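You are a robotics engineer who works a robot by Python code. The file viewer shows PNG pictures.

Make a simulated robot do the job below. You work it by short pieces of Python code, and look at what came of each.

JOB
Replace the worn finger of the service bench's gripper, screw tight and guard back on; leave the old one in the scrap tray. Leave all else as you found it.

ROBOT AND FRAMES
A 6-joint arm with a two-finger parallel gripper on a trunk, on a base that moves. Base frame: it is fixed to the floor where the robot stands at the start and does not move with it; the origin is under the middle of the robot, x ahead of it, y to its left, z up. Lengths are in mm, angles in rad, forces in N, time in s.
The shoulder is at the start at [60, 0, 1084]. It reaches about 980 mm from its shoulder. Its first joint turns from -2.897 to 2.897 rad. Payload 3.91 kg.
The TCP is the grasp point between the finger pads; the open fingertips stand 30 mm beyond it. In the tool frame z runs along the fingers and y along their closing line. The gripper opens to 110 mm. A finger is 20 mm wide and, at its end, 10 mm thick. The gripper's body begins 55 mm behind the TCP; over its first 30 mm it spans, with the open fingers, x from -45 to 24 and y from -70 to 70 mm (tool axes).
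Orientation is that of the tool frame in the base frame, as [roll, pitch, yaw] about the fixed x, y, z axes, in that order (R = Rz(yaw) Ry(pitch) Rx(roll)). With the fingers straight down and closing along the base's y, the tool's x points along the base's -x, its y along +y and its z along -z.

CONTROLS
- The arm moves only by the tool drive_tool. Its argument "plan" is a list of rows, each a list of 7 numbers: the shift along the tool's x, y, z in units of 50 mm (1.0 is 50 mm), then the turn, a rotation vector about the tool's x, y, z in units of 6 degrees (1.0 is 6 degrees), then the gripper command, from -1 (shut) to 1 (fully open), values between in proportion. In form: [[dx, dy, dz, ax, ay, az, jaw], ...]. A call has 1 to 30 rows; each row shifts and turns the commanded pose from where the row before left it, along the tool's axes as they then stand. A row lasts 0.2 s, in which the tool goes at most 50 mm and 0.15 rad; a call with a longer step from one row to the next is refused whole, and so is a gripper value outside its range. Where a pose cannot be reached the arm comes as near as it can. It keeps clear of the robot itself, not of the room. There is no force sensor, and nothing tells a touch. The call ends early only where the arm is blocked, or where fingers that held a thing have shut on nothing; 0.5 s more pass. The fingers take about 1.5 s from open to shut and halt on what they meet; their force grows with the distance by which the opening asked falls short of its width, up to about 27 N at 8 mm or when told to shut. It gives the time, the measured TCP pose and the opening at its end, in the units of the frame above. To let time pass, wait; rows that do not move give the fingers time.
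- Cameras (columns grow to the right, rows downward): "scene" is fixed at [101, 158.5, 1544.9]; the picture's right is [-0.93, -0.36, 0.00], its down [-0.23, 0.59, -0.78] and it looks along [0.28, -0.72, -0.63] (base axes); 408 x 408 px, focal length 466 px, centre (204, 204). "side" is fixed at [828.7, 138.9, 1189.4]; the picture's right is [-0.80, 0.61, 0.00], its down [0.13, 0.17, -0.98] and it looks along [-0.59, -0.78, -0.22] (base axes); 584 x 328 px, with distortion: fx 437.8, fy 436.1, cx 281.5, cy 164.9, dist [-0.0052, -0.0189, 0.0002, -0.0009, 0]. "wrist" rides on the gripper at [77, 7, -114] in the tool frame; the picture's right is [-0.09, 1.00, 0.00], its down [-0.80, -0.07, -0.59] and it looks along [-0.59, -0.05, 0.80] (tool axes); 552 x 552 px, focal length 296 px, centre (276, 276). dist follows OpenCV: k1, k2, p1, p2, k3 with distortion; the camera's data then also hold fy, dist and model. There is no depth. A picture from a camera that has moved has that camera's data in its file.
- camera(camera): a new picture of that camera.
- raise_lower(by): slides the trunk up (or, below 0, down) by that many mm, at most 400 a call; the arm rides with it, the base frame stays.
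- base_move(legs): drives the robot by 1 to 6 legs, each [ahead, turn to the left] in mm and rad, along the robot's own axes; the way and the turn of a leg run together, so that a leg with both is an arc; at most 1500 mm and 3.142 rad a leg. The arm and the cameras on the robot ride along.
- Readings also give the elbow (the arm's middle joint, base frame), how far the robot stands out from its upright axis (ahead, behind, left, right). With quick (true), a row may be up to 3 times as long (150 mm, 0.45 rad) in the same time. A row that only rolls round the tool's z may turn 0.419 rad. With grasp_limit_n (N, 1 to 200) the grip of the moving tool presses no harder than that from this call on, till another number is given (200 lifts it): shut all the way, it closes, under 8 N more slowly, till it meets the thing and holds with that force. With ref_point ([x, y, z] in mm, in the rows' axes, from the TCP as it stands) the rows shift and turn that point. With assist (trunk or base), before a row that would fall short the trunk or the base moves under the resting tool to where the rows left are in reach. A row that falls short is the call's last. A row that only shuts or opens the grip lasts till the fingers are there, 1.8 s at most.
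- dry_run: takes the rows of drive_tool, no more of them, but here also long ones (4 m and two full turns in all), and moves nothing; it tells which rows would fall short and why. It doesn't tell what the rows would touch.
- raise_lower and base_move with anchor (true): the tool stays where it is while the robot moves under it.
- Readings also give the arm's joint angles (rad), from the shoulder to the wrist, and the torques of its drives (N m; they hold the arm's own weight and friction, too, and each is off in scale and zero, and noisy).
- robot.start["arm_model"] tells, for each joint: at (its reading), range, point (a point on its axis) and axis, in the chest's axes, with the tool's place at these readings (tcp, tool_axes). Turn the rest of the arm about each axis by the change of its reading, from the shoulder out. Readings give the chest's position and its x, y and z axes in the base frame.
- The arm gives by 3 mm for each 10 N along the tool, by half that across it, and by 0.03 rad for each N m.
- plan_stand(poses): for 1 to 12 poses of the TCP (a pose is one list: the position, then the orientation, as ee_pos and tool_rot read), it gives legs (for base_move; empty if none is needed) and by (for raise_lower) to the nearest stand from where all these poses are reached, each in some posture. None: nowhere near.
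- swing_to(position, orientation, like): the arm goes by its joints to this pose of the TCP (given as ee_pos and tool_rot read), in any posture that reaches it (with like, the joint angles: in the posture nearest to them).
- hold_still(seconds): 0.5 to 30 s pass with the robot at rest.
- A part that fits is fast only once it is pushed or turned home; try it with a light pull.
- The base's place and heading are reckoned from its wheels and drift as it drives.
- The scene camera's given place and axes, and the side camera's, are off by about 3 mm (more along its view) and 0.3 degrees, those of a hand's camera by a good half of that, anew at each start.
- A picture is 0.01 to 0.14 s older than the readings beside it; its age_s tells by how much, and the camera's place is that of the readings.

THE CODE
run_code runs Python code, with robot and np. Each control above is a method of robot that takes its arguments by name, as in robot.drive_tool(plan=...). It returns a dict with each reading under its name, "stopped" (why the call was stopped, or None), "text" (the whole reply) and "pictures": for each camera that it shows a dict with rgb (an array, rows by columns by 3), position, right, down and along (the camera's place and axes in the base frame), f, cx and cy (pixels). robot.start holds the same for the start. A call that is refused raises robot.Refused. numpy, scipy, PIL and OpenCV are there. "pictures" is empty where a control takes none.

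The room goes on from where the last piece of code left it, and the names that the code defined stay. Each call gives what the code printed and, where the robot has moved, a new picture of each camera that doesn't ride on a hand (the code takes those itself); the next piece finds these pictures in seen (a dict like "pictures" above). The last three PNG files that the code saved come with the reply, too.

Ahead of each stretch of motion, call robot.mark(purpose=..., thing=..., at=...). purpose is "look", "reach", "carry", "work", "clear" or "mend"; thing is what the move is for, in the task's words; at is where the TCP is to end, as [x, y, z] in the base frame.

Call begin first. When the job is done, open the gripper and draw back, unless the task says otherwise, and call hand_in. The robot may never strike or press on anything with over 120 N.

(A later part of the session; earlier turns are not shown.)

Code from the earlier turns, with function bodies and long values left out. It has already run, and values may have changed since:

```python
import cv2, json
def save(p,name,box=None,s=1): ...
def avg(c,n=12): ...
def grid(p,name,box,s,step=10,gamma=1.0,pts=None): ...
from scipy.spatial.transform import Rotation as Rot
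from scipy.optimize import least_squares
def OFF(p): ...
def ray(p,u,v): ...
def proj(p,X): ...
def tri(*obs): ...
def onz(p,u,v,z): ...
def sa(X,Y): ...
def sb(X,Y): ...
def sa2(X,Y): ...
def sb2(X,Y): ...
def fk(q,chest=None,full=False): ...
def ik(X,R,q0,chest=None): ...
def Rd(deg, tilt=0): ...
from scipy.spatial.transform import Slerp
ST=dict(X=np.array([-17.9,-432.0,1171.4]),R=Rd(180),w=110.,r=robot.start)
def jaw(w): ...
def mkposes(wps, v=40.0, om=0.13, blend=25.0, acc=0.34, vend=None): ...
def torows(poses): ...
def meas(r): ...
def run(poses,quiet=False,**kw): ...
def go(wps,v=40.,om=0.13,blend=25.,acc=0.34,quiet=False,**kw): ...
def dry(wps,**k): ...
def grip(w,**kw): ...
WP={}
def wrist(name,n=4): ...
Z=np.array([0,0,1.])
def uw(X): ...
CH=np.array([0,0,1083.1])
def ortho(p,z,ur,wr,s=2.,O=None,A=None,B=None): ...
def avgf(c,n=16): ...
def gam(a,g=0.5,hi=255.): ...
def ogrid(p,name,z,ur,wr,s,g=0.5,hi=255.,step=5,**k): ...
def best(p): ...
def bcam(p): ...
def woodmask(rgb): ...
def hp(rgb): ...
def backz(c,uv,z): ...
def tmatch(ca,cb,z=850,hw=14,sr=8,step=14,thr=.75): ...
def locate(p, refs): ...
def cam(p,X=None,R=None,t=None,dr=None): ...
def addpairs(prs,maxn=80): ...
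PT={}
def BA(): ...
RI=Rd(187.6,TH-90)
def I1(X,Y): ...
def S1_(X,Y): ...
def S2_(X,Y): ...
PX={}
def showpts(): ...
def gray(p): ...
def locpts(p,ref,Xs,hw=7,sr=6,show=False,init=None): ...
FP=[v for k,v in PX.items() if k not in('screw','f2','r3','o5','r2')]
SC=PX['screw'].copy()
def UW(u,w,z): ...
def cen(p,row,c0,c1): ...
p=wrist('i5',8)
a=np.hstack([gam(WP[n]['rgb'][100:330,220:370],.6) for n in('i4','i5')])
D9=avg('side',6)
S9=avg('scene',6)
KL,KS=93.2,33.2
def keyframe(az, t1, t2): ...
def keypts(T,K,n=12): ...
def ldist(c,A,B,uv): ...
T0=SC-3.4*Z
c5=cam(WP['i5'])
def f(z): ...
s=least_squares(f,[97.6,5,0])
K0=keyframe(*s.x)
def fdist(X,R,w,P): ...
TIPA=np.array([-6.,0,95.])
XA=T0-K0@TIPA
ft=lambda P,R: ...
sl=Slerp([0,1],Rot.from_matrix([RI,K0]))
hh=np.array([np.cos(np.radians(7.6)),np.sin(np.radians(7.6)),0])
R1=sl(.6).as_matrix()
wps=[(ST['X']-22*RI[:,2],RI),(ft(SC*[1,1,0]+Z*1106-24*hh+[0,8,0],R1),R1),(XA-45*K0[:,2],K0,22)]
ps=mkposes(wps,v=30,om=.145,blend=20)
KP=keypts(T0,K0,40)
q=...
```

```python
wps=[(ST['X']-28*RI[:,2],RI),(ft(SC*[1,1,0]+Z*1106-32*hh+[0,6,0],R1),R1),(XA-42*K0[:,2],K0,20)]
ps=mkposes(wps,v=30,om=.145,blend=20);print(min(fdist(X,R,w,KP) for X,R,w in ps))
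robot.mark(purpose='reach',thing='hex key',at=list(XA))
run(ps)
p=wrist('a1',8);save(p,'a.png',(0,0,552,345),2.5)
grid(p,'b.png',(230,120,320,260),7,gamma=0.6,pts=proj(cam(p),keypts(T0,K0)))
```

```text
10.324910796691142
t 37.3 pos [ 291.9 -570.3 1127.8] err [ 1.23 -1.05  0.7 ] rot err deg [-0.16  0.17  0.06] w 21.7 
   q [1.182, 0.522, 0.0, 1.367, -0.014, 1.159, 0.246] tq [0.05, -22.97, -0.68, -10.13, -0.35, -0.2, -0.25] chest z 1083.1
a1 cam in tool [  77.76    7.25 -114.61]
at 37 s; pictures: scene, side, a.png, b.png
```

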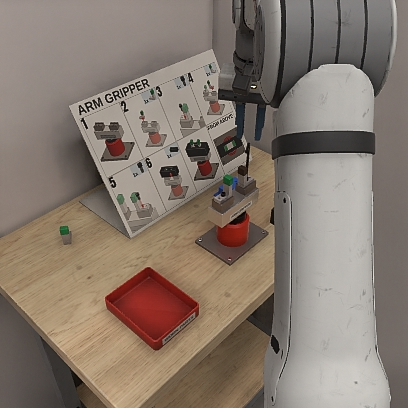

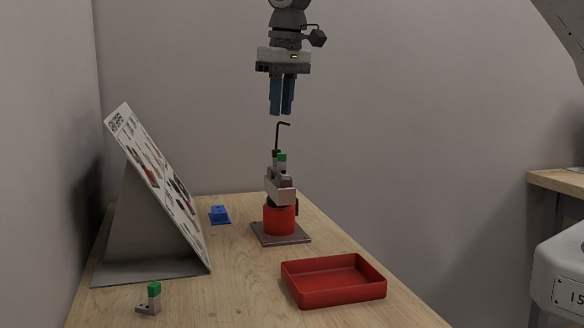

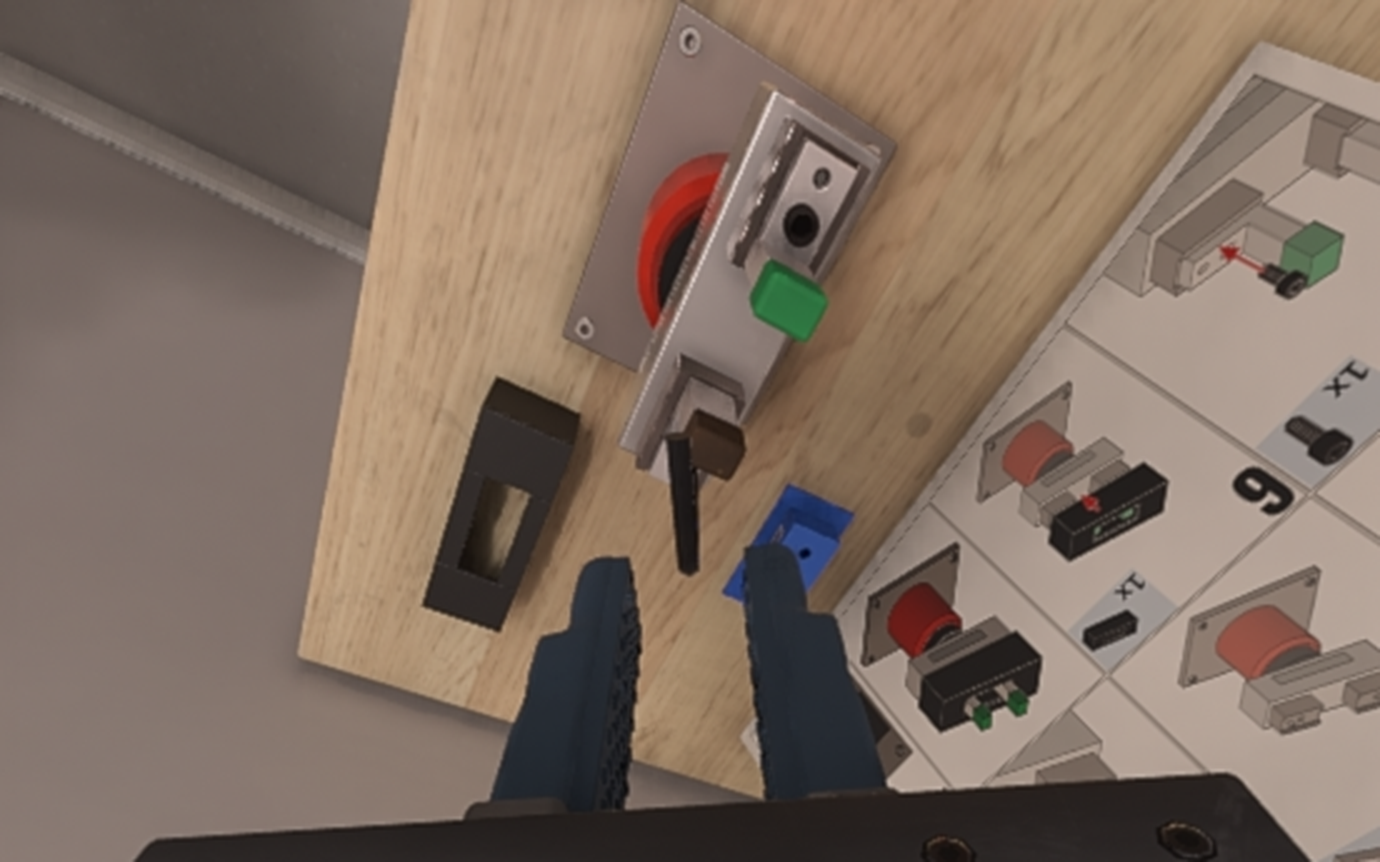

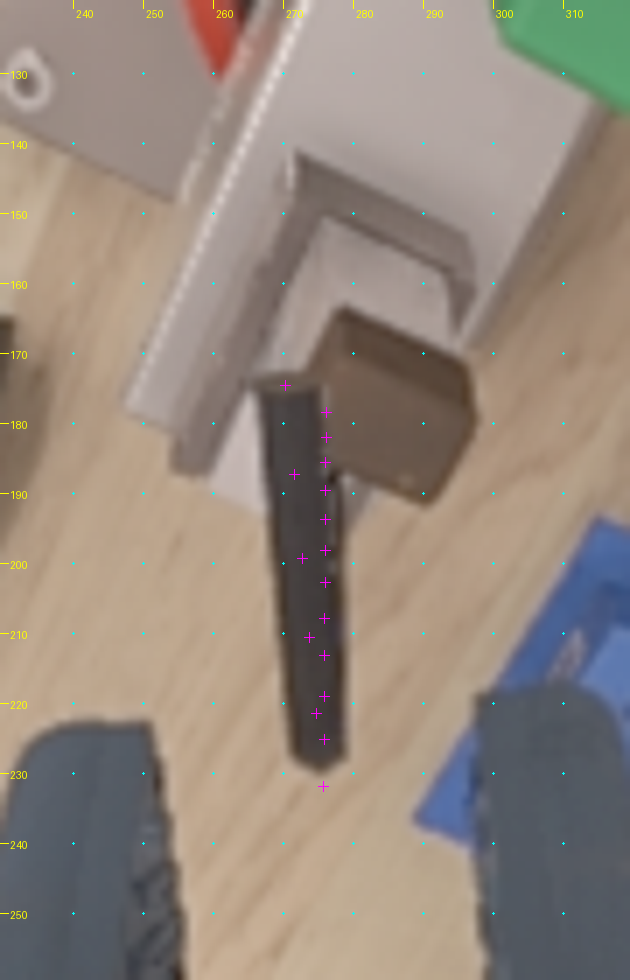

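```python
addpairs([('a1','g1'),('a1','s1'),('a1','s2'),('a1','g2')])
PT['r1'].append(('a1',230+170/7-.5,120+470/7-.5))
PT['bolt']=[('a1',230+28/7-.5,120+82/7-.5),('g1',314.2,77.2)]
BA();showpts();SC=PX['screw'].copy();T0=SC-3.4*Z
X,R=WP['a1']['pose'];print('tip in tool',R.T@(T0-X))
XA=T0-K0@TIPA-np.array([.5,-.5,.3])
robot.mark(purpose='reach',thing='hex key',at=list(XA))
go([(XA,K0,20)],v=20)
p=wrist('a2',6);p['pose']=locate(p,[cam(WP['a1'])]);X,R=p['pose'];print('tip in tool',R.T@(T0-X))
grid(p,'b.png',(210,150,340,325),6,gamma=0.6,pts=proj(cam(p),keypts(T0,K0)))
```

```text
a1 g1 46; a1 s1 21; a1 s2 40; a1 g2 39; 
t [  76.77    6.42 -111.59] dr [-0.01  0.01 -0.21] tz 850.38 sd [0.45 0.34 0.76 0.06 0.06 0.14 0.63] cost 311.40043232493633 2468
a1 d [-0.24  0.29  0.73  0.01 -0.12 -0.05] vs cmd [ 0.55 -0.29  1.39]
g1 d [ 0.01  0.01 -0.23  0.02  0.01  0.03] vs cmd [0.88 0.15 0.56]
g2 d [-0.23  0.59 -0.36  0.02  0.02  0.04] vs cmd [ 0.82 -0.64 -0.05]
g3 d [ 0.22 -0.21 -0.74  0.   -0.01  0.04] vs cmd [-0.15 -0.45  0.05]
g4 d [ 0.84  0.13 -0.19 -0.   -0.04 -0.04] vs cmd [1.15 0.04 0.8 ]
g6 d [-0.32 -0.19 -0.4  -0.   -0.02 -0.02] vs cmd [-0.12 -1.98 -0.34]
i1 d [ 0.63  0.23  1.15 -0.03 -0.02 -0.02] vs cmd [ 0.75 -1.19  1.8 ]
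k1 d [ 0.08 -0.57  0.54 -0.03  0.04 -0.03] vs cmd [ 0.6  -0.6  -0.52]
k2 d [-0.23  0.29  0.75  0.02 -0.03  0.07] vs cmd [ 0.69 -0.97  0.7 ]
k3 d [-0.09  0.41 -0.37 -0.    0.01 -0.02] vs cmd [ 0.   -0.31  0.15]
k4 d [ 0.02 -0.22 -0.26  0.04 -0.    0.  ] vs cmd [ 0.77 -0.8   0.98]
k5 d [ 0.23  0.07 -0.48 -0.01 -0.02 -0.  ] vs cmd [ 1.14 -0.94 -0.34]
s1 d [-0.59 -0.91 -0.64  0.06 -0.01  0.02] vs cmd [ 1.24 -1.4  -1.38]
s2 d [-0.28 -0.02  0.42 -0.09  0.01 -0.01] vs cmd [ 0.58  0.21 -0.03]
dowel [-48.07   1.19 989.72] [0.09 0.15 0.17]
screw [-36.54   1.08 995.87] [0.04 0.07 0.08]
f1 [-53.44  -6.79 989.66] [0.08 0.13 0.15]
f2 [-53.55   9.14 989.68] [0.08 0.08 0.06]
r1 [-55.38 -11.12 984.  ] [0.15 0.16 0.19 0.15]
r2 [-18.41 -11.29 983.91] [0.13 0.05 0.16]
r3 [-55.4   13.49 984.29] [0.12 0.21 0.16]
b1 [-55.22 -11.33 965.79] [0.06 0.06]
b2 [-55.49  13.52 966.5 ] [0.02 0.02]
post [-28.06  -6.63 990.17] [0.02 0.12 0.13]
o1 [ 53.33 -11.57 984.13] [0.06 0.06]
o2 [ 16.29 -11.27 983.98] [0.07 0.07]
o3 [ 16.06 -11.77 966.22] [0.1 0.1]
o4 [ 16.12  13.36 966.47] [0.24 0.24]
o5 [ 16.19  13.02 984.2 ] [0.1 0.1]
bolt [-57.58 -40.23 860.58] [0.03 0.03]
tip in tool [ -5.1   -0.15 137.12]
t 38.7 pos [ 291.7 -573.9 1086.4] err [ 0.4  -1.69  0.22] rot err deg [-0.16  0.17  0.17] w 21.7 
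   q [1.183, 0.559, 0.0, 1.422, -0.014, 1.066, 0.243] tq [0.04, -23.58, -0.34, -10.21, -0.2, -0.39, -0.21] chest z 1083.1
a2 cam in tool [  78.38    7.   -113.96]
n 65 res px 0.0699779848465596 d [-0.46  0.93  0.19  0.07  0.05 -0.06]
tip in tool [-6.64  1.08 94.75]
at 39 s; pictures: scene, side, b.png
```

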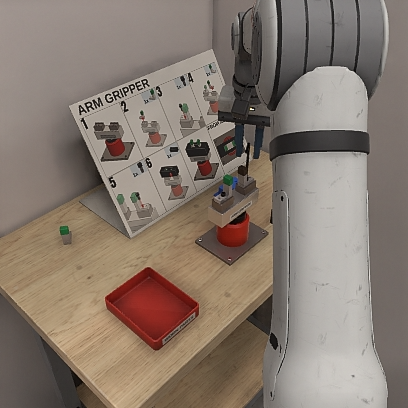

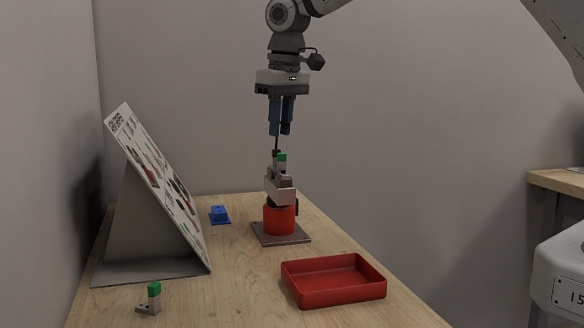

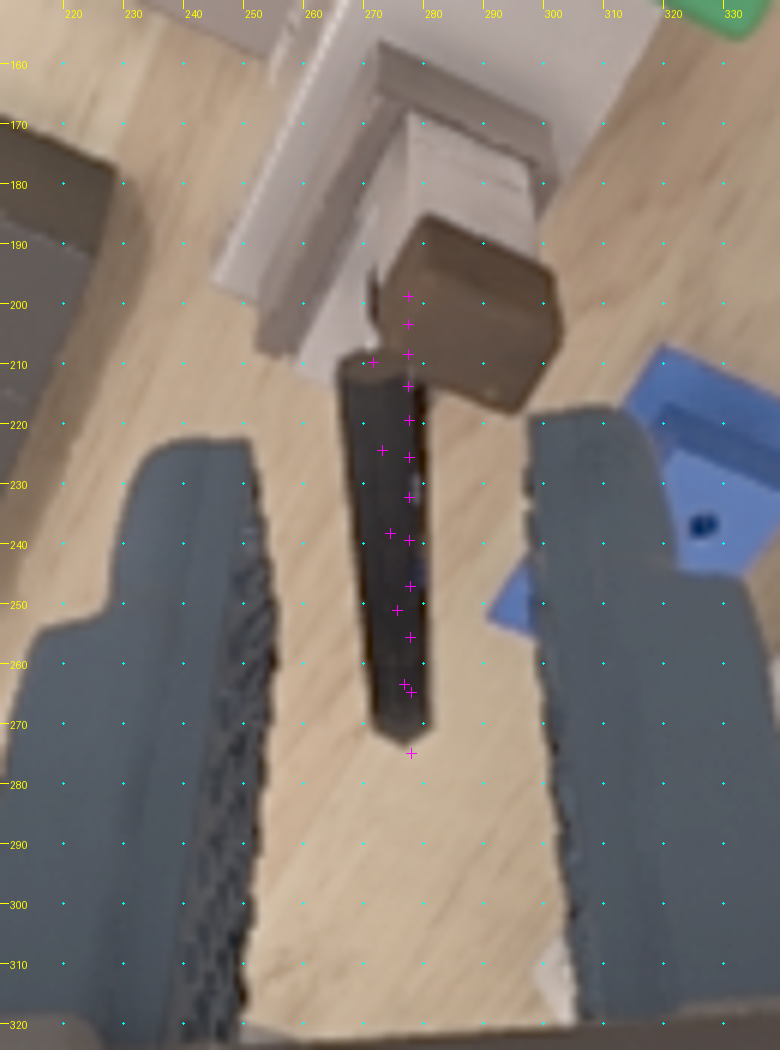

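```python
robot.mark(purpose='work',thing='screw',at=list(XA))
OFFS=np.array([-.2,.3,-.3])   # command minus true place
run([(XA+0.6*K0[:,1],K0,14),(XA+0.6*K0[:,1],K0,0)])
p=wrist('a3',6);p['pose']=locate(p,[cam(WP['a1']),cam(WP['a2'])]);X,R=p['pose'];tp=R.T@(T0-X);print('tip in tool',tp)
TIPA=np.array([tp[0],0,tp[2]])
def kpose(az,T=None,dz=0):
    R=Rd(az);return ((T0 if T is None else T)+OFFS+Z*dz-R@TIPA,R,0)
Ra=Slerp([0,1],Rot.from_matrix([K0,Rd(98.5)]))
run([(T0+OFFS-Ra(t).as_matrix()@TIPA,Ra(t).as_matrix(),0) for t in(.35,.75,1)]+[kpose(98.5+a,dz=-.5) for a in (3,7,11,15)])
p=wrist('a4',6);p['pose']=locate(p,[cam(WP['a1']),cam(WP['a2'])]);X,R=p['pose'];print('tip in tool',R.T@(T0-X))
a=np.hstack([gam(WP[n]['rgb'][150:320,220:340],.6) for n in('a3','a4')]);save(a,'a.png',None,5)
```

```text
t 39.8 pos [ 292.1 -572.8 1086.8] err [ 0.21 -0.68  0.61] rot err deg [-0.16  0.17  0.06] w 4.6 
   q [1.182, 0.559, 0.0, 1.421, -0.016, 1.068, 0.246] tq [-0.14, -23.2, -0.88, -9.96, -0.14, -0.23, -0.17] chest z 1083.1
a3 cam in tool [  77.61    7.5  -113.68]
n 163 res px 0.12039372220215228 d [ 0.03  0.93  0.59 -0.03  0.06 -0.13]
tip in tool [-6.8   0.12 95.49]
t 41.5 pos [ 293.8 -580.9 1088. ] err [ 1.34 -0.24  0.84] rot err deg [ 0.16  0.36 -0.17] w 4.6 
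   q [1.189, 0.632, 0.0, 1.288, -0.003, 1.227, -0.024] tq [-0.69, -24.97, -1.26, -10.27, -0.08, -0.05, -0.28] chest z 1083.1
a4 cam in tool [  76.53    5.67 -113.15]
n 154 res px 0.1283114120603699 d [-0.71  1.09  0.42  0.11 -0.03 -1.51]
tip in tool [-8.18  0.42 95.46]
at 42 s; pictures: scene, side, a.png
```

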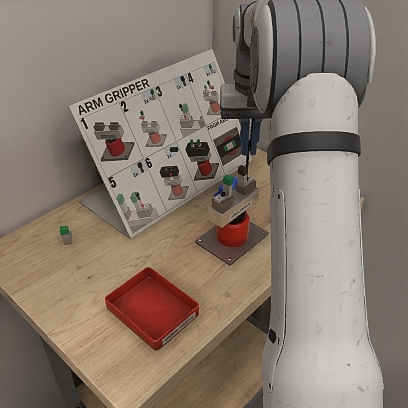

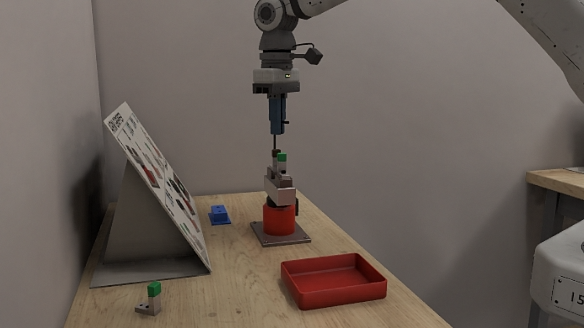

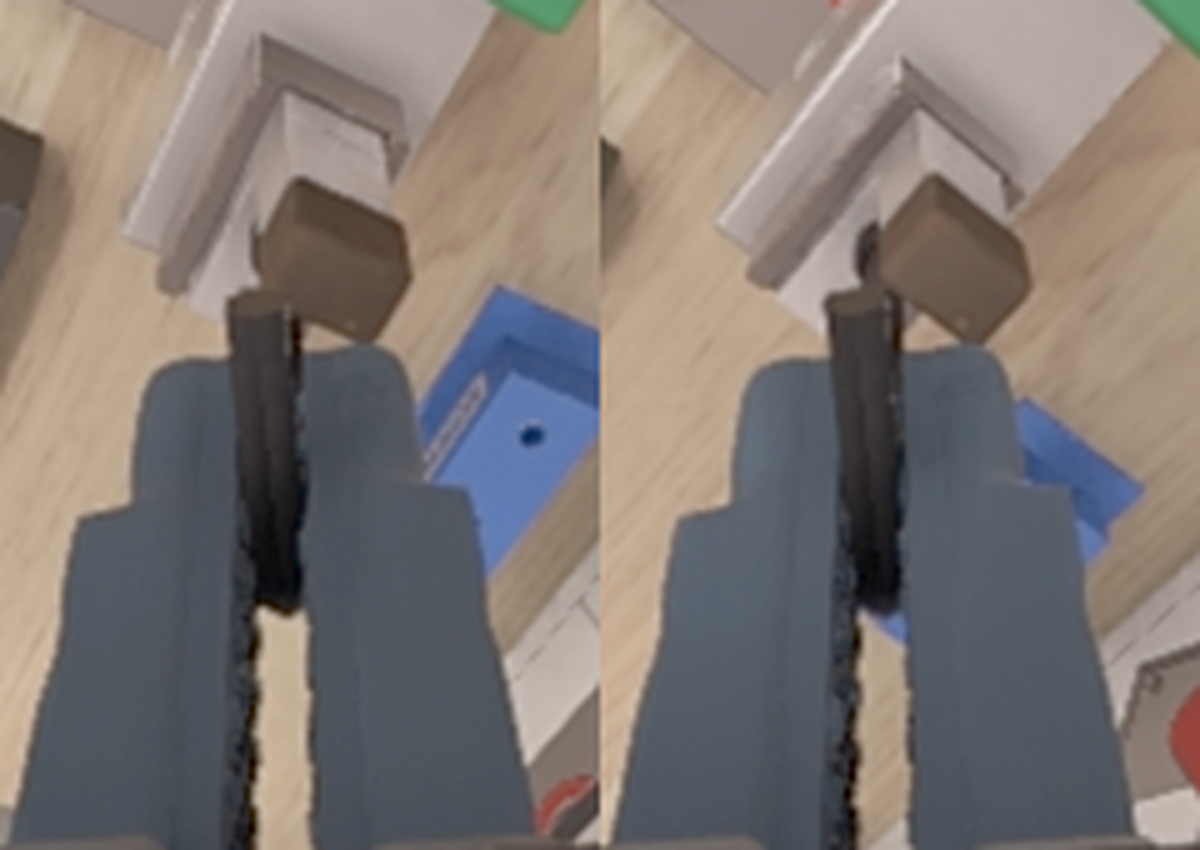

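```python
for i in range(4):
    p=wrist('tmp',1);print(p['age_s']);locate(p,[cam(WP['a1']),cam(WP['a2'])])
m=tmatch(cam(WP['a2']),cam(p,*best(p)));print(len(m));d=proj(cam(p,*best(p)),backz(cam(WP['a2']),m[:,:2],850))-m[:,2:];print(np.c_[m[:,2:],d][::6])
save(p,'a.png',(0,0,552,345),2.5)
```

```text
tmp cam in tool [  76.53    5.67 -113.15]
0.129
n 152 res px 0.1319702461655936 d [-0.66  1.14  0.44  0.1  -0.02 -1.51]
tmp cam in tool [  76.53    5.67 -113.15]
0.129
n 151 res px 0.1266706387840486 d [-0.72  1.13  0.41  0.1  -0.03 -1.52]
tmp cam in tool [  76.53    5.67 -113.15]
0.129
n 153 res px 0.127064823383364 d [-0.7   1.16  0.42  0.1  -0.03 -1.51]
tmp cam in tool [  76.53    5.67 -113.15]
0.129
n 155 res px 0.12767761636887087 d [-0.76  1.07  0.41  0.12 -0.04 -1.51]
88
[[222.2   24.82   2.34  -4.29]
 [419.08  83.76   1.04   2.42]
 [205.1   33.48   2.3   -4.91]
 [417.29  95.13   0.46   2.75]
 [215.82  49.57   1.55  -3.89]
 [437.42 113.95   0.24   2.95]
 [401.13 116.1    0.4    1.9 ]
 [195.08  71.64   1.12  -4.6 ]
 [422.23 134.52  -0.39   2.64]
 [384.99 137.09  -0.17   1.62]
 [202.38 101.5    0.18  -3.98]
 [184.53 111.12   0.12  -4.43]
 [166.9  120.9   -0.59  -4.83]
 [163.03 134.67  -0.8   -4.9 ]
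 [358.49 210.33  -2.     1.05]]
at 42 s; pictures: a.png
```

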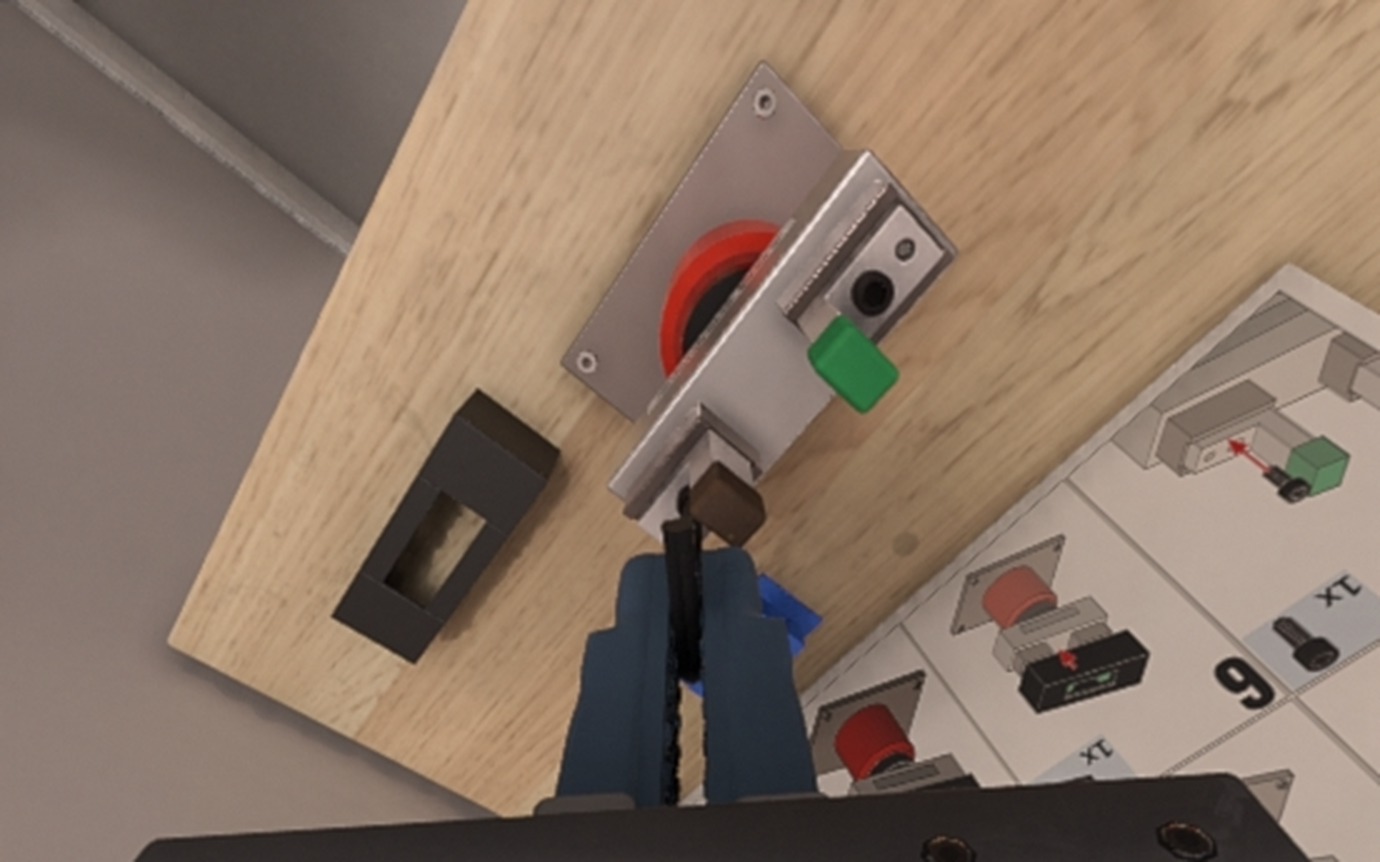

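```python
_run=run
def run(poses,quiet=False,dwell=1,**kw): return _run(list(poses)+[poses[-1]]*dwell,quiet,**kw)
def grip(w,**kw): return run([(ST['X'],ST['R'],w)],dwell=0,**kw)
def look(name,refs,n=4):
    p=wrist(name,n);p['pose']=locate(p,[cam(WP[r]) for r in refs]);print('   vs cmd',p['pose'][0]-p['cmd'][0],np.degrees(Rot.from_matrix(p['pose'][1]@p['cmd'][1].T).as_rotvec()),'age',p['age_s']);return p
def strip(names,box=(220,150,340,320),s=4,name='a.png',g=.6):
    save(np.hstack([gam(WP[n]['rgb'][box[1]:box[3],box[0]:box[2]],g) for n in names]),name,None,s)
robot.mark(purpose='work',thing='screw',at=list(kpose(135)[0]))
run([kpose(a,dz=-.5) for a in (117,121,125,129,133)])
p=look('a5',['a1','a2']);X,R=p['pose'];print('tip in tool',R.T@(T0-X))
strip(['a4','a5'],s=5)
```

```text
t 42.9 pos [ 290.4 -581.5 1088.4] err [-0.13  0.42  1.24] rot err deg [-0.22  0.07 -0.02] w 4.6 
   q [1.194, 0.627, 0.0, 1.297, -0.003, 1.215, -0.374] tq [0.47, -26.84, -0.58, -10.8, -0.27, -0.08, -0.18] chest z 1083.0
a5 cam in tool [  76.11    7.31 -113.48]
n 120 res px 0.0919114199639921 d [-0.83  1.05  0.02  0.05  0.05 -0.5 ]
   vs cmd [-0.87  1.04  0.76] [-0.14  0.17 -0.47] age 0.112
tip in tool [-8.52  0.3  95.45]
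at 43 s; pictures: scene, side, a.png
```

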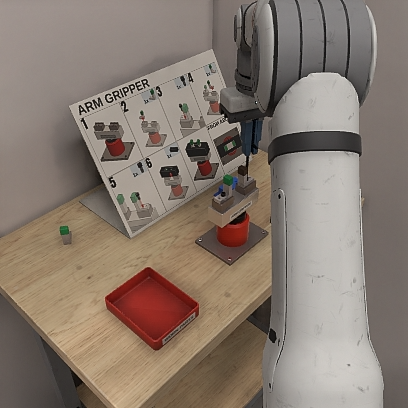

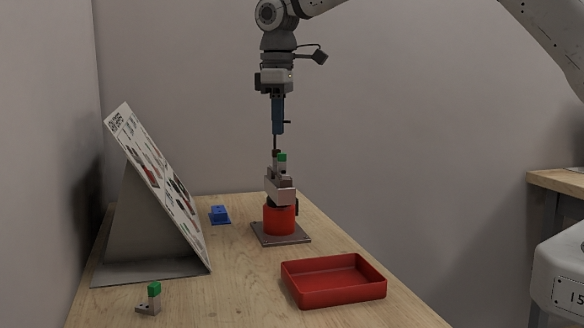

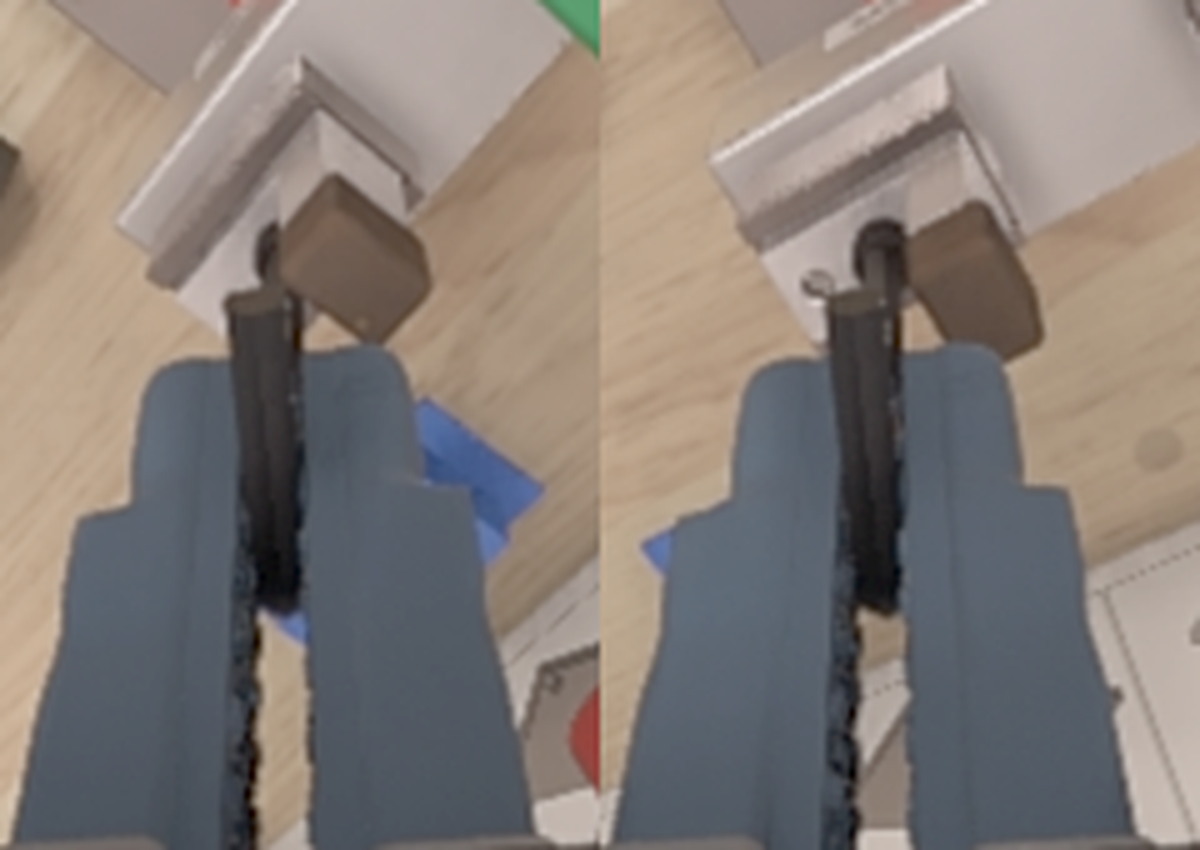

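```python
TIPA[0]=-7.6
def angs(a0,a1,st,acc=.5):
    n=1
    while True:
        k=np.arange(n);sp=np.minimum(1,np.minimum((k+1)*acc,(n-k)*acc))
        if sp.sum()*st>=abs(a1-a0):break
        n+=1
    return a0+(a1-a0)*np.cumsum(sp)/sp.sum()
robot.mark(purpose='work',thing='screw',at=list(kpose(275)[0]))
run([kpose(a,dz=-.5+(a-133)/360) for a in angs(133,275,8.4)],dwell=2)
p=look('a6',['g1','s1','s2','g2'],10);X,R=p['pose'];print('tip in tool',R.T@(T0-X))
grid(p,'a.png',(250,170,305,225),18,gamma=0.6,step=5,pts=proj(cam(p),[SC,SC-6*Z,PX['dowel'],PX['f1'],PX['f2']]))
S10=avg('scene',6);grid(S10,'c.png',(215,130,265,205),14,gamma=0.7,step=5)
```

```text
t 47.1 pos [ 295.6 -594.6 1087.3] err [-0.23 -0.14 -0.25] rot err deg [ 0.06 -0.02  0.14] w 4.6 
   q [1.194, 0.667, 0.0, 1.227, 0.0, 1.248, -2.854] tq [-0.17, -25.84, -1.0, -9.94, -0.11, -0.31, -0.28] chest z 1083.1
a6 cam in tool [  75.87    5.79 -115.18]
n 413 res px 0.05402357676348402 d [ 0.51 -0.94  0.68 -0.09 -0.16 -0.1 ]
   vs cmd [ 0.61 -0.87  0.85] [-0.09 -0.18  0.05] age 0.112
tip in tool [-8.37  0.64 95.92]
at 47 s; pictures: scene, side, a.png, c.png
```

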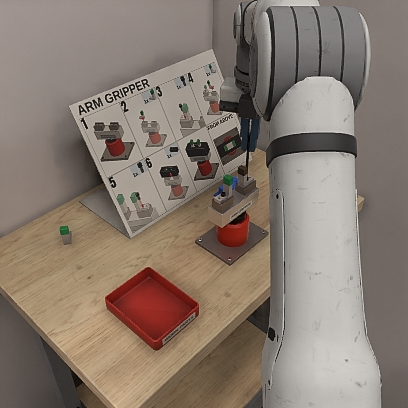

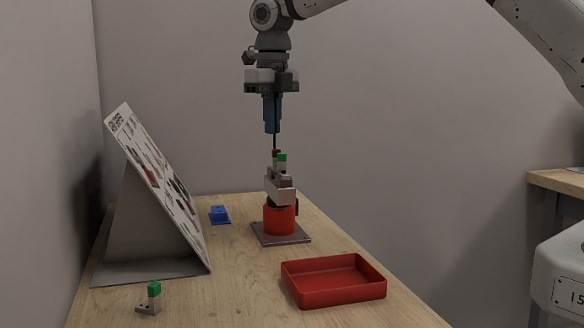

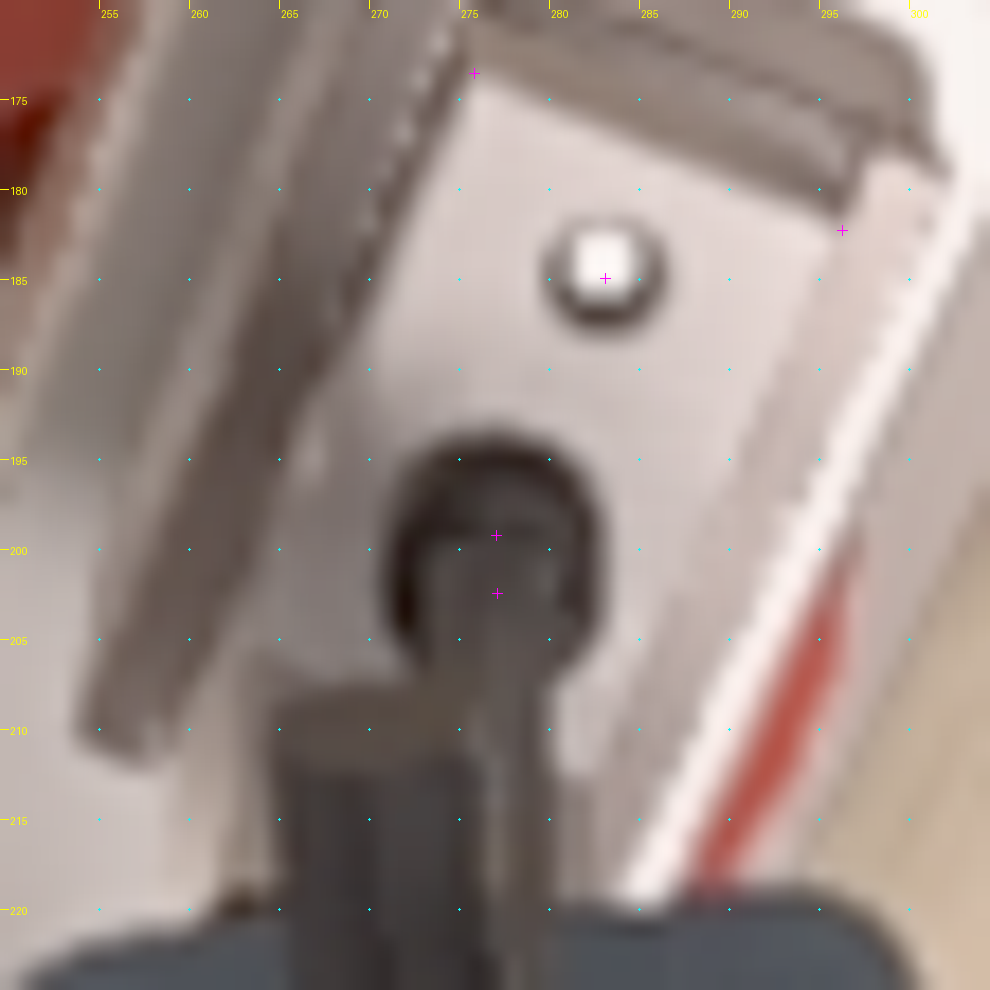

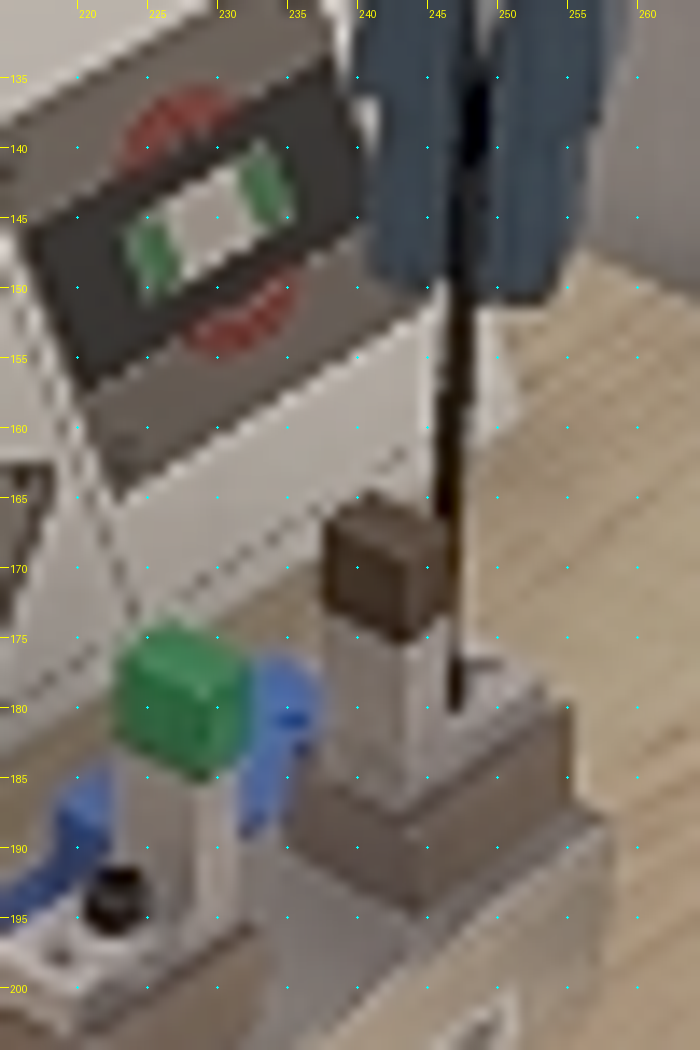

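```python
addpairs([('a6','g1'),('a6','s1'),('a6','s2'),('a2','a1'),('a3','a1'),('a3','g1'),('a2','s1'),('a6','a3')],maxn=50)
BA();showpts();SC=PX['screw'].copy();T0=SC-3.4*Z
for n in('a3','a6'):
    X,R=WP[n]['pose'];print('tip in tool',R.T@(T0-X))
```

```text
a6 g1 48; a6 s1 50; a6 s2 40; a2 a1 50; a3 a1 50; a3 g1 50; a2 s1 26; a6 a3 49; 
t [  76.81    6.57 -111.69] dr [ 0.05  0.07 -0.16] tz 850.63 sd [0.35 0.29 0.78 0.04 0.05 0.13 0.69] cost 334.97777615015383 3212
a1 d [-0.24 -0.15  0.55 -0.07 -0.18  0.01] vs cmd [ 0.55 -0.73  1.2 ]
a2 d [-0.2   0.3  -0.01  0.04  0.03 -0.06] vs cmd [ 0.02 -0.64 -0.22]
a3 d [ 0.1   0.11  0.48 -0.01 -0.   -0.05] vs cmd [ 0.27 -0.36  0.57]
a6 d [ 0.51 -0.32  0.41 -0.18 -0.06 -0.09] vs cmd [ 0.61 -0.25  0.58]
g1 d [-0.06  0.16 -0.48  0.03  0.01  0.05] vs cmd [0.81 0.29 0.31]
g2 d [-0.27  0.63 -0.48  0.04  0.03  0.06] vs cmd [ 0.78 -0.6  -0.18]
g3 d [ 0.17 -0.12 -0.87  0.01 -0.    0.06] vs cmd [-0.2  -0.36 -0.08]
g4 d [ 0.73  0.2  -0.35  0.01 -0.05 -0.02] vs cmd [1.03 0.11 0.63]
g6 d [-0.38 -0.15 -0.41  0.   -0.02  0.03] vs cmd [-0.17 -1.94 -0.36]
i1 d [ 0.59  0.17  1.12 -0.04 -0.02 -0.02] vs cmd [ 0.71 -1.25  1.77]
k1 d [ 0.12 -0.56  0.49 -0.03  0.05 -0.03] vs cmd [ 0.64 -0.6  -0.57]
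k2 d [-0.25  0.29  0.75  0.02 -0.04  0.07] vs cmd [ 0.67 -0.97  0.7 ]
k3 d [-0.12  0.41 -0.36 -0.    0.01 -0.02] vs cmd [-0.02 -0.31  0.15]
k4 d [-0.   -0.22 -0.25  0.04 -0.01  0.  ] vs cmd [ 0.74 -0.8   0.98]
k5 d [ 0.25  0.07 -0.5  -0.01 -0.01 -0.  ] vs cmd [ 1.15 -0.93 -0.36]
s1 d [-0.64 -0.9  -0.75  0.11 -0.01  0.03] vs cmd [ 1.19 -1.39 -1.5 ]
s2 d [-0.29  0.03  0.25 -0.08  0.03  0.01] vs cmd [ 0.58  0.27 -0.2 ]
dowel [-48.18   1.17 989.48] [0.08 0.13 0.16]
screw [-36.64   1.06 995.64] [0.05 0.09 0.08]
f1 [-53.55  -6.83 989.43] [0.09 0.15 0.16]
f2 [-53.67   9.12 989.44] [0.09 0.1  0.06]
r1 [-55.55 -11.14 983.85] [0.22 0.18 0.21 0.3 ]
r2 [-18.5  -11.31 983.67] [0.13 0.04 0.15]
r3 [-55.53  13.48 984.03] [0.14 0.23 0.17]
b1 [-55.32 -11.36 965.52] [0.05 0.05]
b2 [-55.6   13.53 966.21] [0. 0.]
post [-28.16  -6.65 989.94] [0.03 0.13 0.13]
o1 [ 53.24 -11.56 983.89] [0.06 0.06]
o2 [ 16.21 -11.27 983.74] [0.07 0.07]
o3 [ 15.97 -11.77 965.96] [0.11 0.11]
o4 [ 16.03  13.39 966.18] [0.24 0.24]
o5 [ 16.1   13.05 983.94] [0.08 0.08]
bolt [-57.83 -40.13 860.85] [0.05 0.05]
tip in tool [-6.07 -0.02 95.53]
tip in tool [-7.82  0.58 95.87]
at 47 s; pictures: none, as the robot has not moved
```

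```python
TIPA=np.array([-7.3,.2,95.4]);OFFS=np.array([-.4,.4,-.4])
robot.mark(purpose='work',thing='screw',at=list(kpose(-31,dz=6)[0]))
run([kpose(271,dz=1.5),kpose(269,dz=4.5),kpose(268,dz=7)]+[kpose(a,dz=7-1.2*(268-a)/299) for a in angs(268,-31,22,.3)],dwell=2,quick=True)
p=look('b1',['g1','a1','a3','s1'],10);X,R=p['pose'];print('socket top in tool',R.T@(SC+.5*Z-X))
grid(p,'a.png',(250,170,305,225),18,gamma=0.6,step=5,pts=proj(cam(p),[SC+.5*Z,X+R@TIPA,PX['dowel'],PX['f1'],PX['f2']]))
save(p,'b.png',(0,0,552,345),2)
```

```text
t 51.5 pos [ 301.7 -591.5 1093.3] err [ 0.43 -1.03  0.26] rot err deg [0.03 0.12 0.17] w 4.6 
   q [1.183, 0.66, 0.0, 1.223, -0.002, 1.258, 2.496] tq [-0.02, -25.9, -0.82, -10.44, -0.13, -0.03, -0.23] chest z 1083.1
b1 cam in tool [  76.71    5.86 -113.65]
n 209 res px 0.08419056343663557 d [ 0.99  0.1  -0.38  0.01  0.06 -0.03]
   vs cmd [ 1.41 -0.68 -0.22] [0.01 0.14 0.22] age 0.112
socket top in tool [-8.1   0.33 96.69]
at 51 s; pictures: scene, side, a.png, b.png
```

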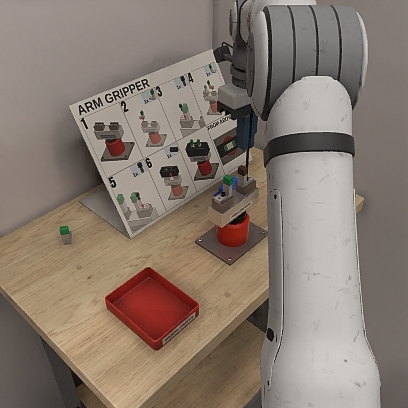

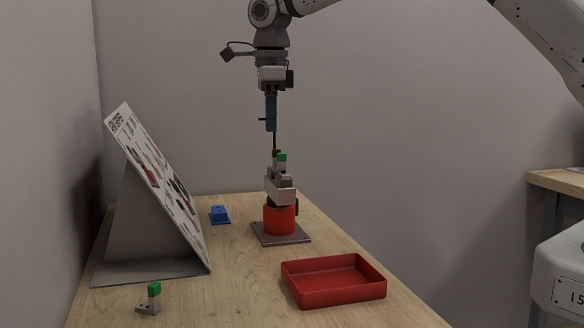

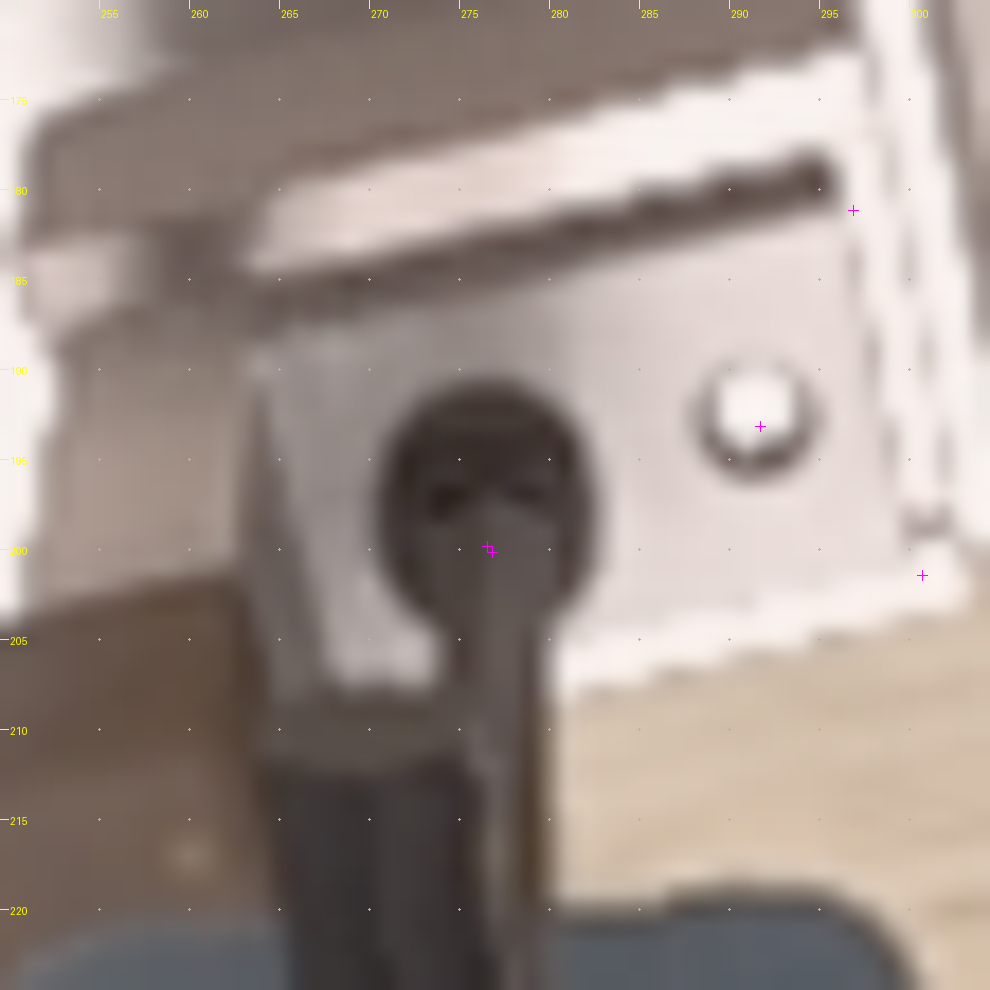

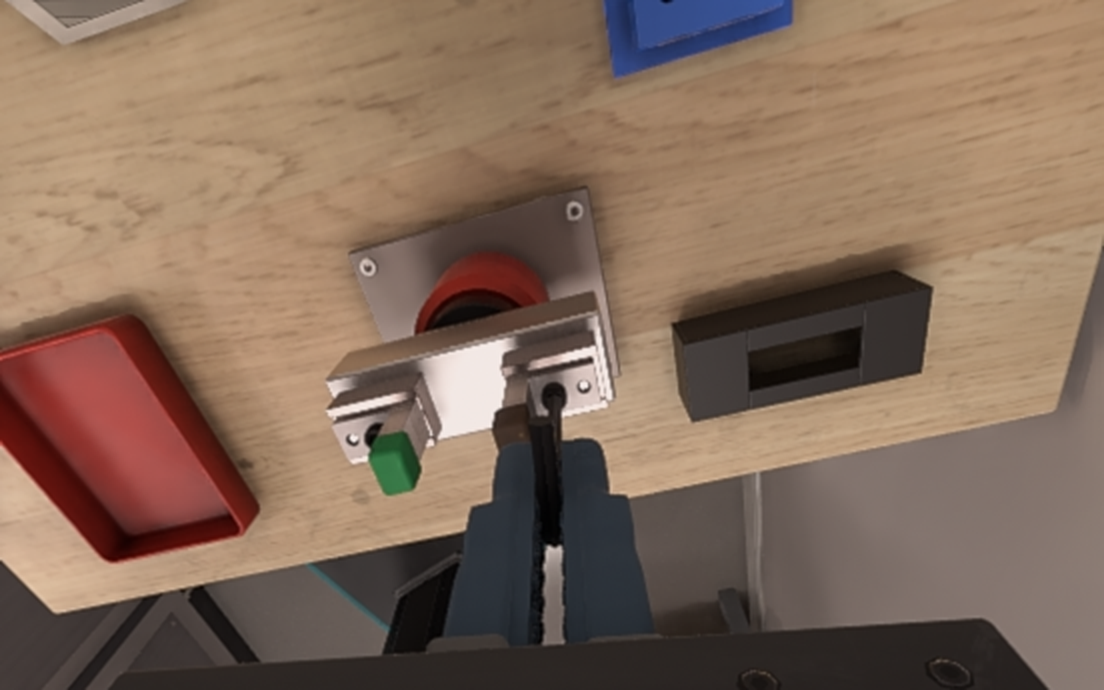

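```python
robot.mark(purpose='work',thing='screw',at=list(kpose(-31,dz=.5)[0]))
run([kpose(-31,dz=d) for d in (4.8,3.5,2,.5)],dwell=2)
p=look('b2',['b1'],6);X,R=p['pose'];print('socket bottom (unrisen) in tool',R.T@(T0-X))
strip(['b1','b2'],(255,175,300,225),12)
```

```text
t 52.7 pos [ 301.  -591.6 1087.2] err [-0.27 -1.13 -0.54] rot err deg [ 0.09  0.08 -0.17] w 4.6 
   q [1.183, 0.663, 0.0, 1.232, -0.002, 1.246, 2.505] tq [-0.13, -24.26, -0.92, -9.5, -0.23, -0.02, -0.18] chest z 1083.1
b2 cam in tool [  76.88    6.46 -114.46]
n 245 res px 0.03992688217236662 d [ 1.42  0.41  0.08 -0.03  0.04 -0.02]
   vs cmd [ 1.32 -0.62 -0.  ] [-0.02  0.08 -0.19] age 0.128
socket bottom (unrisen) in tool [-8.1   0.43 95.5 ]
at 53 s; pictures: scene, side, a.png
```

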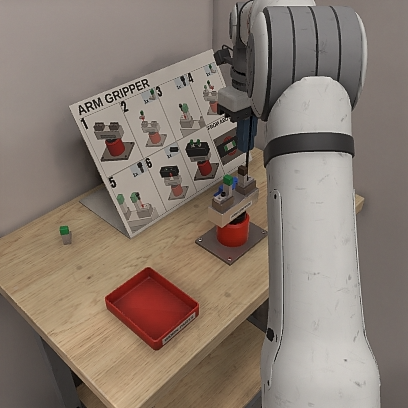

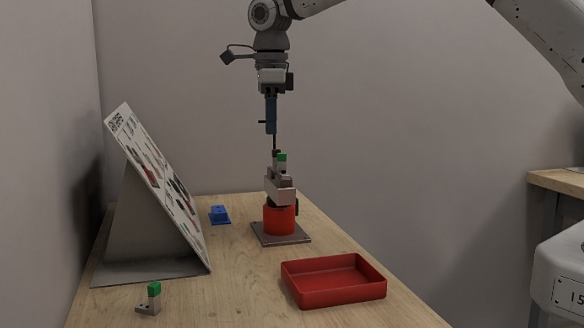

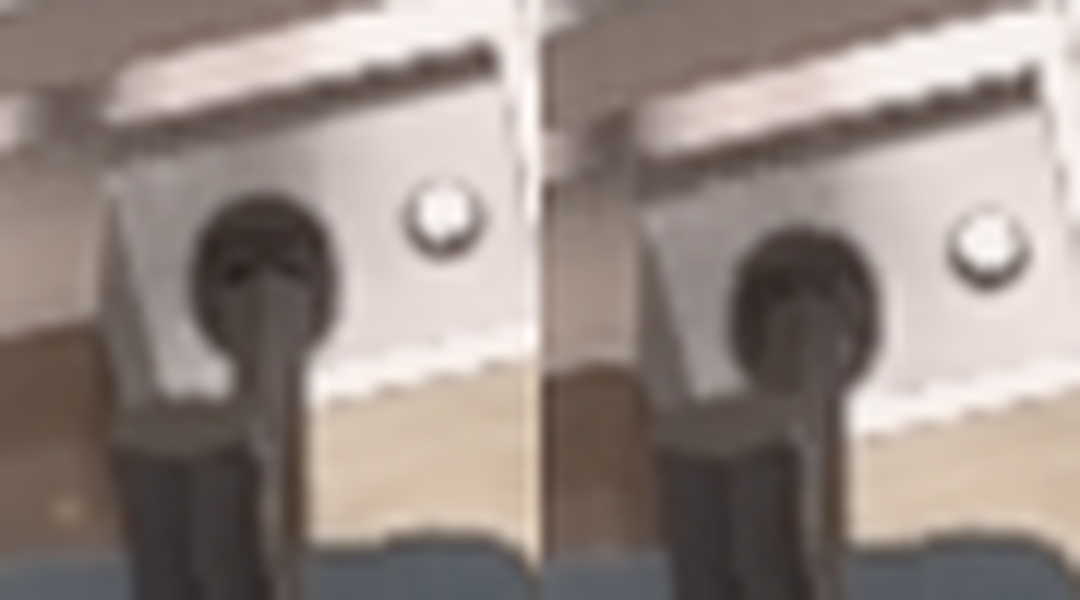

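```python
robot.mark(purpose='work',thing='screw',at=list(kpose(275,dz=1.3)[0]))
run([kpose(a,dz=.5+.83*(a+31)/306) for a in angs(-31,275,16,.3)],dwell=1,quick=True)
p=look('b3',['a6'],8);X,R=p['pose'];print('socket bottom (unrisen) in tool',R.T@(T0-X))
def headedge(p):
    # height of the head's underside above the foot, from its near silhouette edge
    c=cam(p);d=(c['position']-SC)*[1,1,0];d/=np.linalg.norm(d);n=np.cross(Z,d)
    ss=np.arange(-1,7.5,.05);g=np.asarray(p['rgb'],np.float32).mean(2)
    pr=np.mean([cv2.remap(g,*[proj(c,SC-6.1*Z+np.outer(ss,d)+o*n)[:,k].astype(np.float32)[None] for k in(0,1)],cv2.INTER_CUBIC)[0] for o in(-1,0,1)],0)
    i=np.argmax(np.gradient(cv2.GaussianBlur(pr[None],(0,0),4)[0])[:140]);e=ss[i];v=c['position']-(SC-6.1*Z+e*d)
    return round(e,2),round((4.75-e)*v[2]/np.linalg.norm(v[:2]),2)
for n in('a6','b1','b2','b3'):print(n,headedge(WP[n]))
strip(['a6','b3'],(255,175,300,225),12)
```

```text
t 57.5 pos [ 296.1 -594.  1089. ] err [0.35 0.13 0.43] rot err deg [-0.08  0.2   0.14] w 4.6 
   q [1.192, 0.67, 0.0, 1.22, -0.003, 1.253, -2.852] tq [0.84, -24.38, -0.74, -9.83, -0.38, -0.85, -0.16] chest z 1083.1
b3 cam in tool [  77.71    6.19 -112.9 ]
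n 101 res px 0.061486371941086304 d [-0.08 -0.07  0.41  0.02  0.01 -0.69]
   vs cmd [ 0.72 -0.73  0.18] [-0.05  0.16 -0.52] age 0.111
socket bottom (unrisen) in tool [-7.7   0.28 96.5 ]
a6 (np.float64(4.25), np.float64(1.32))
b1 (np.float64(4.75), np.float64(-0.0))
b2 (np.float64(4.55), np.float64(0.52))
b3 (np.float64(3.5), np.float64(3.25))
at 57 s; pictures: scene, side, a.png
```

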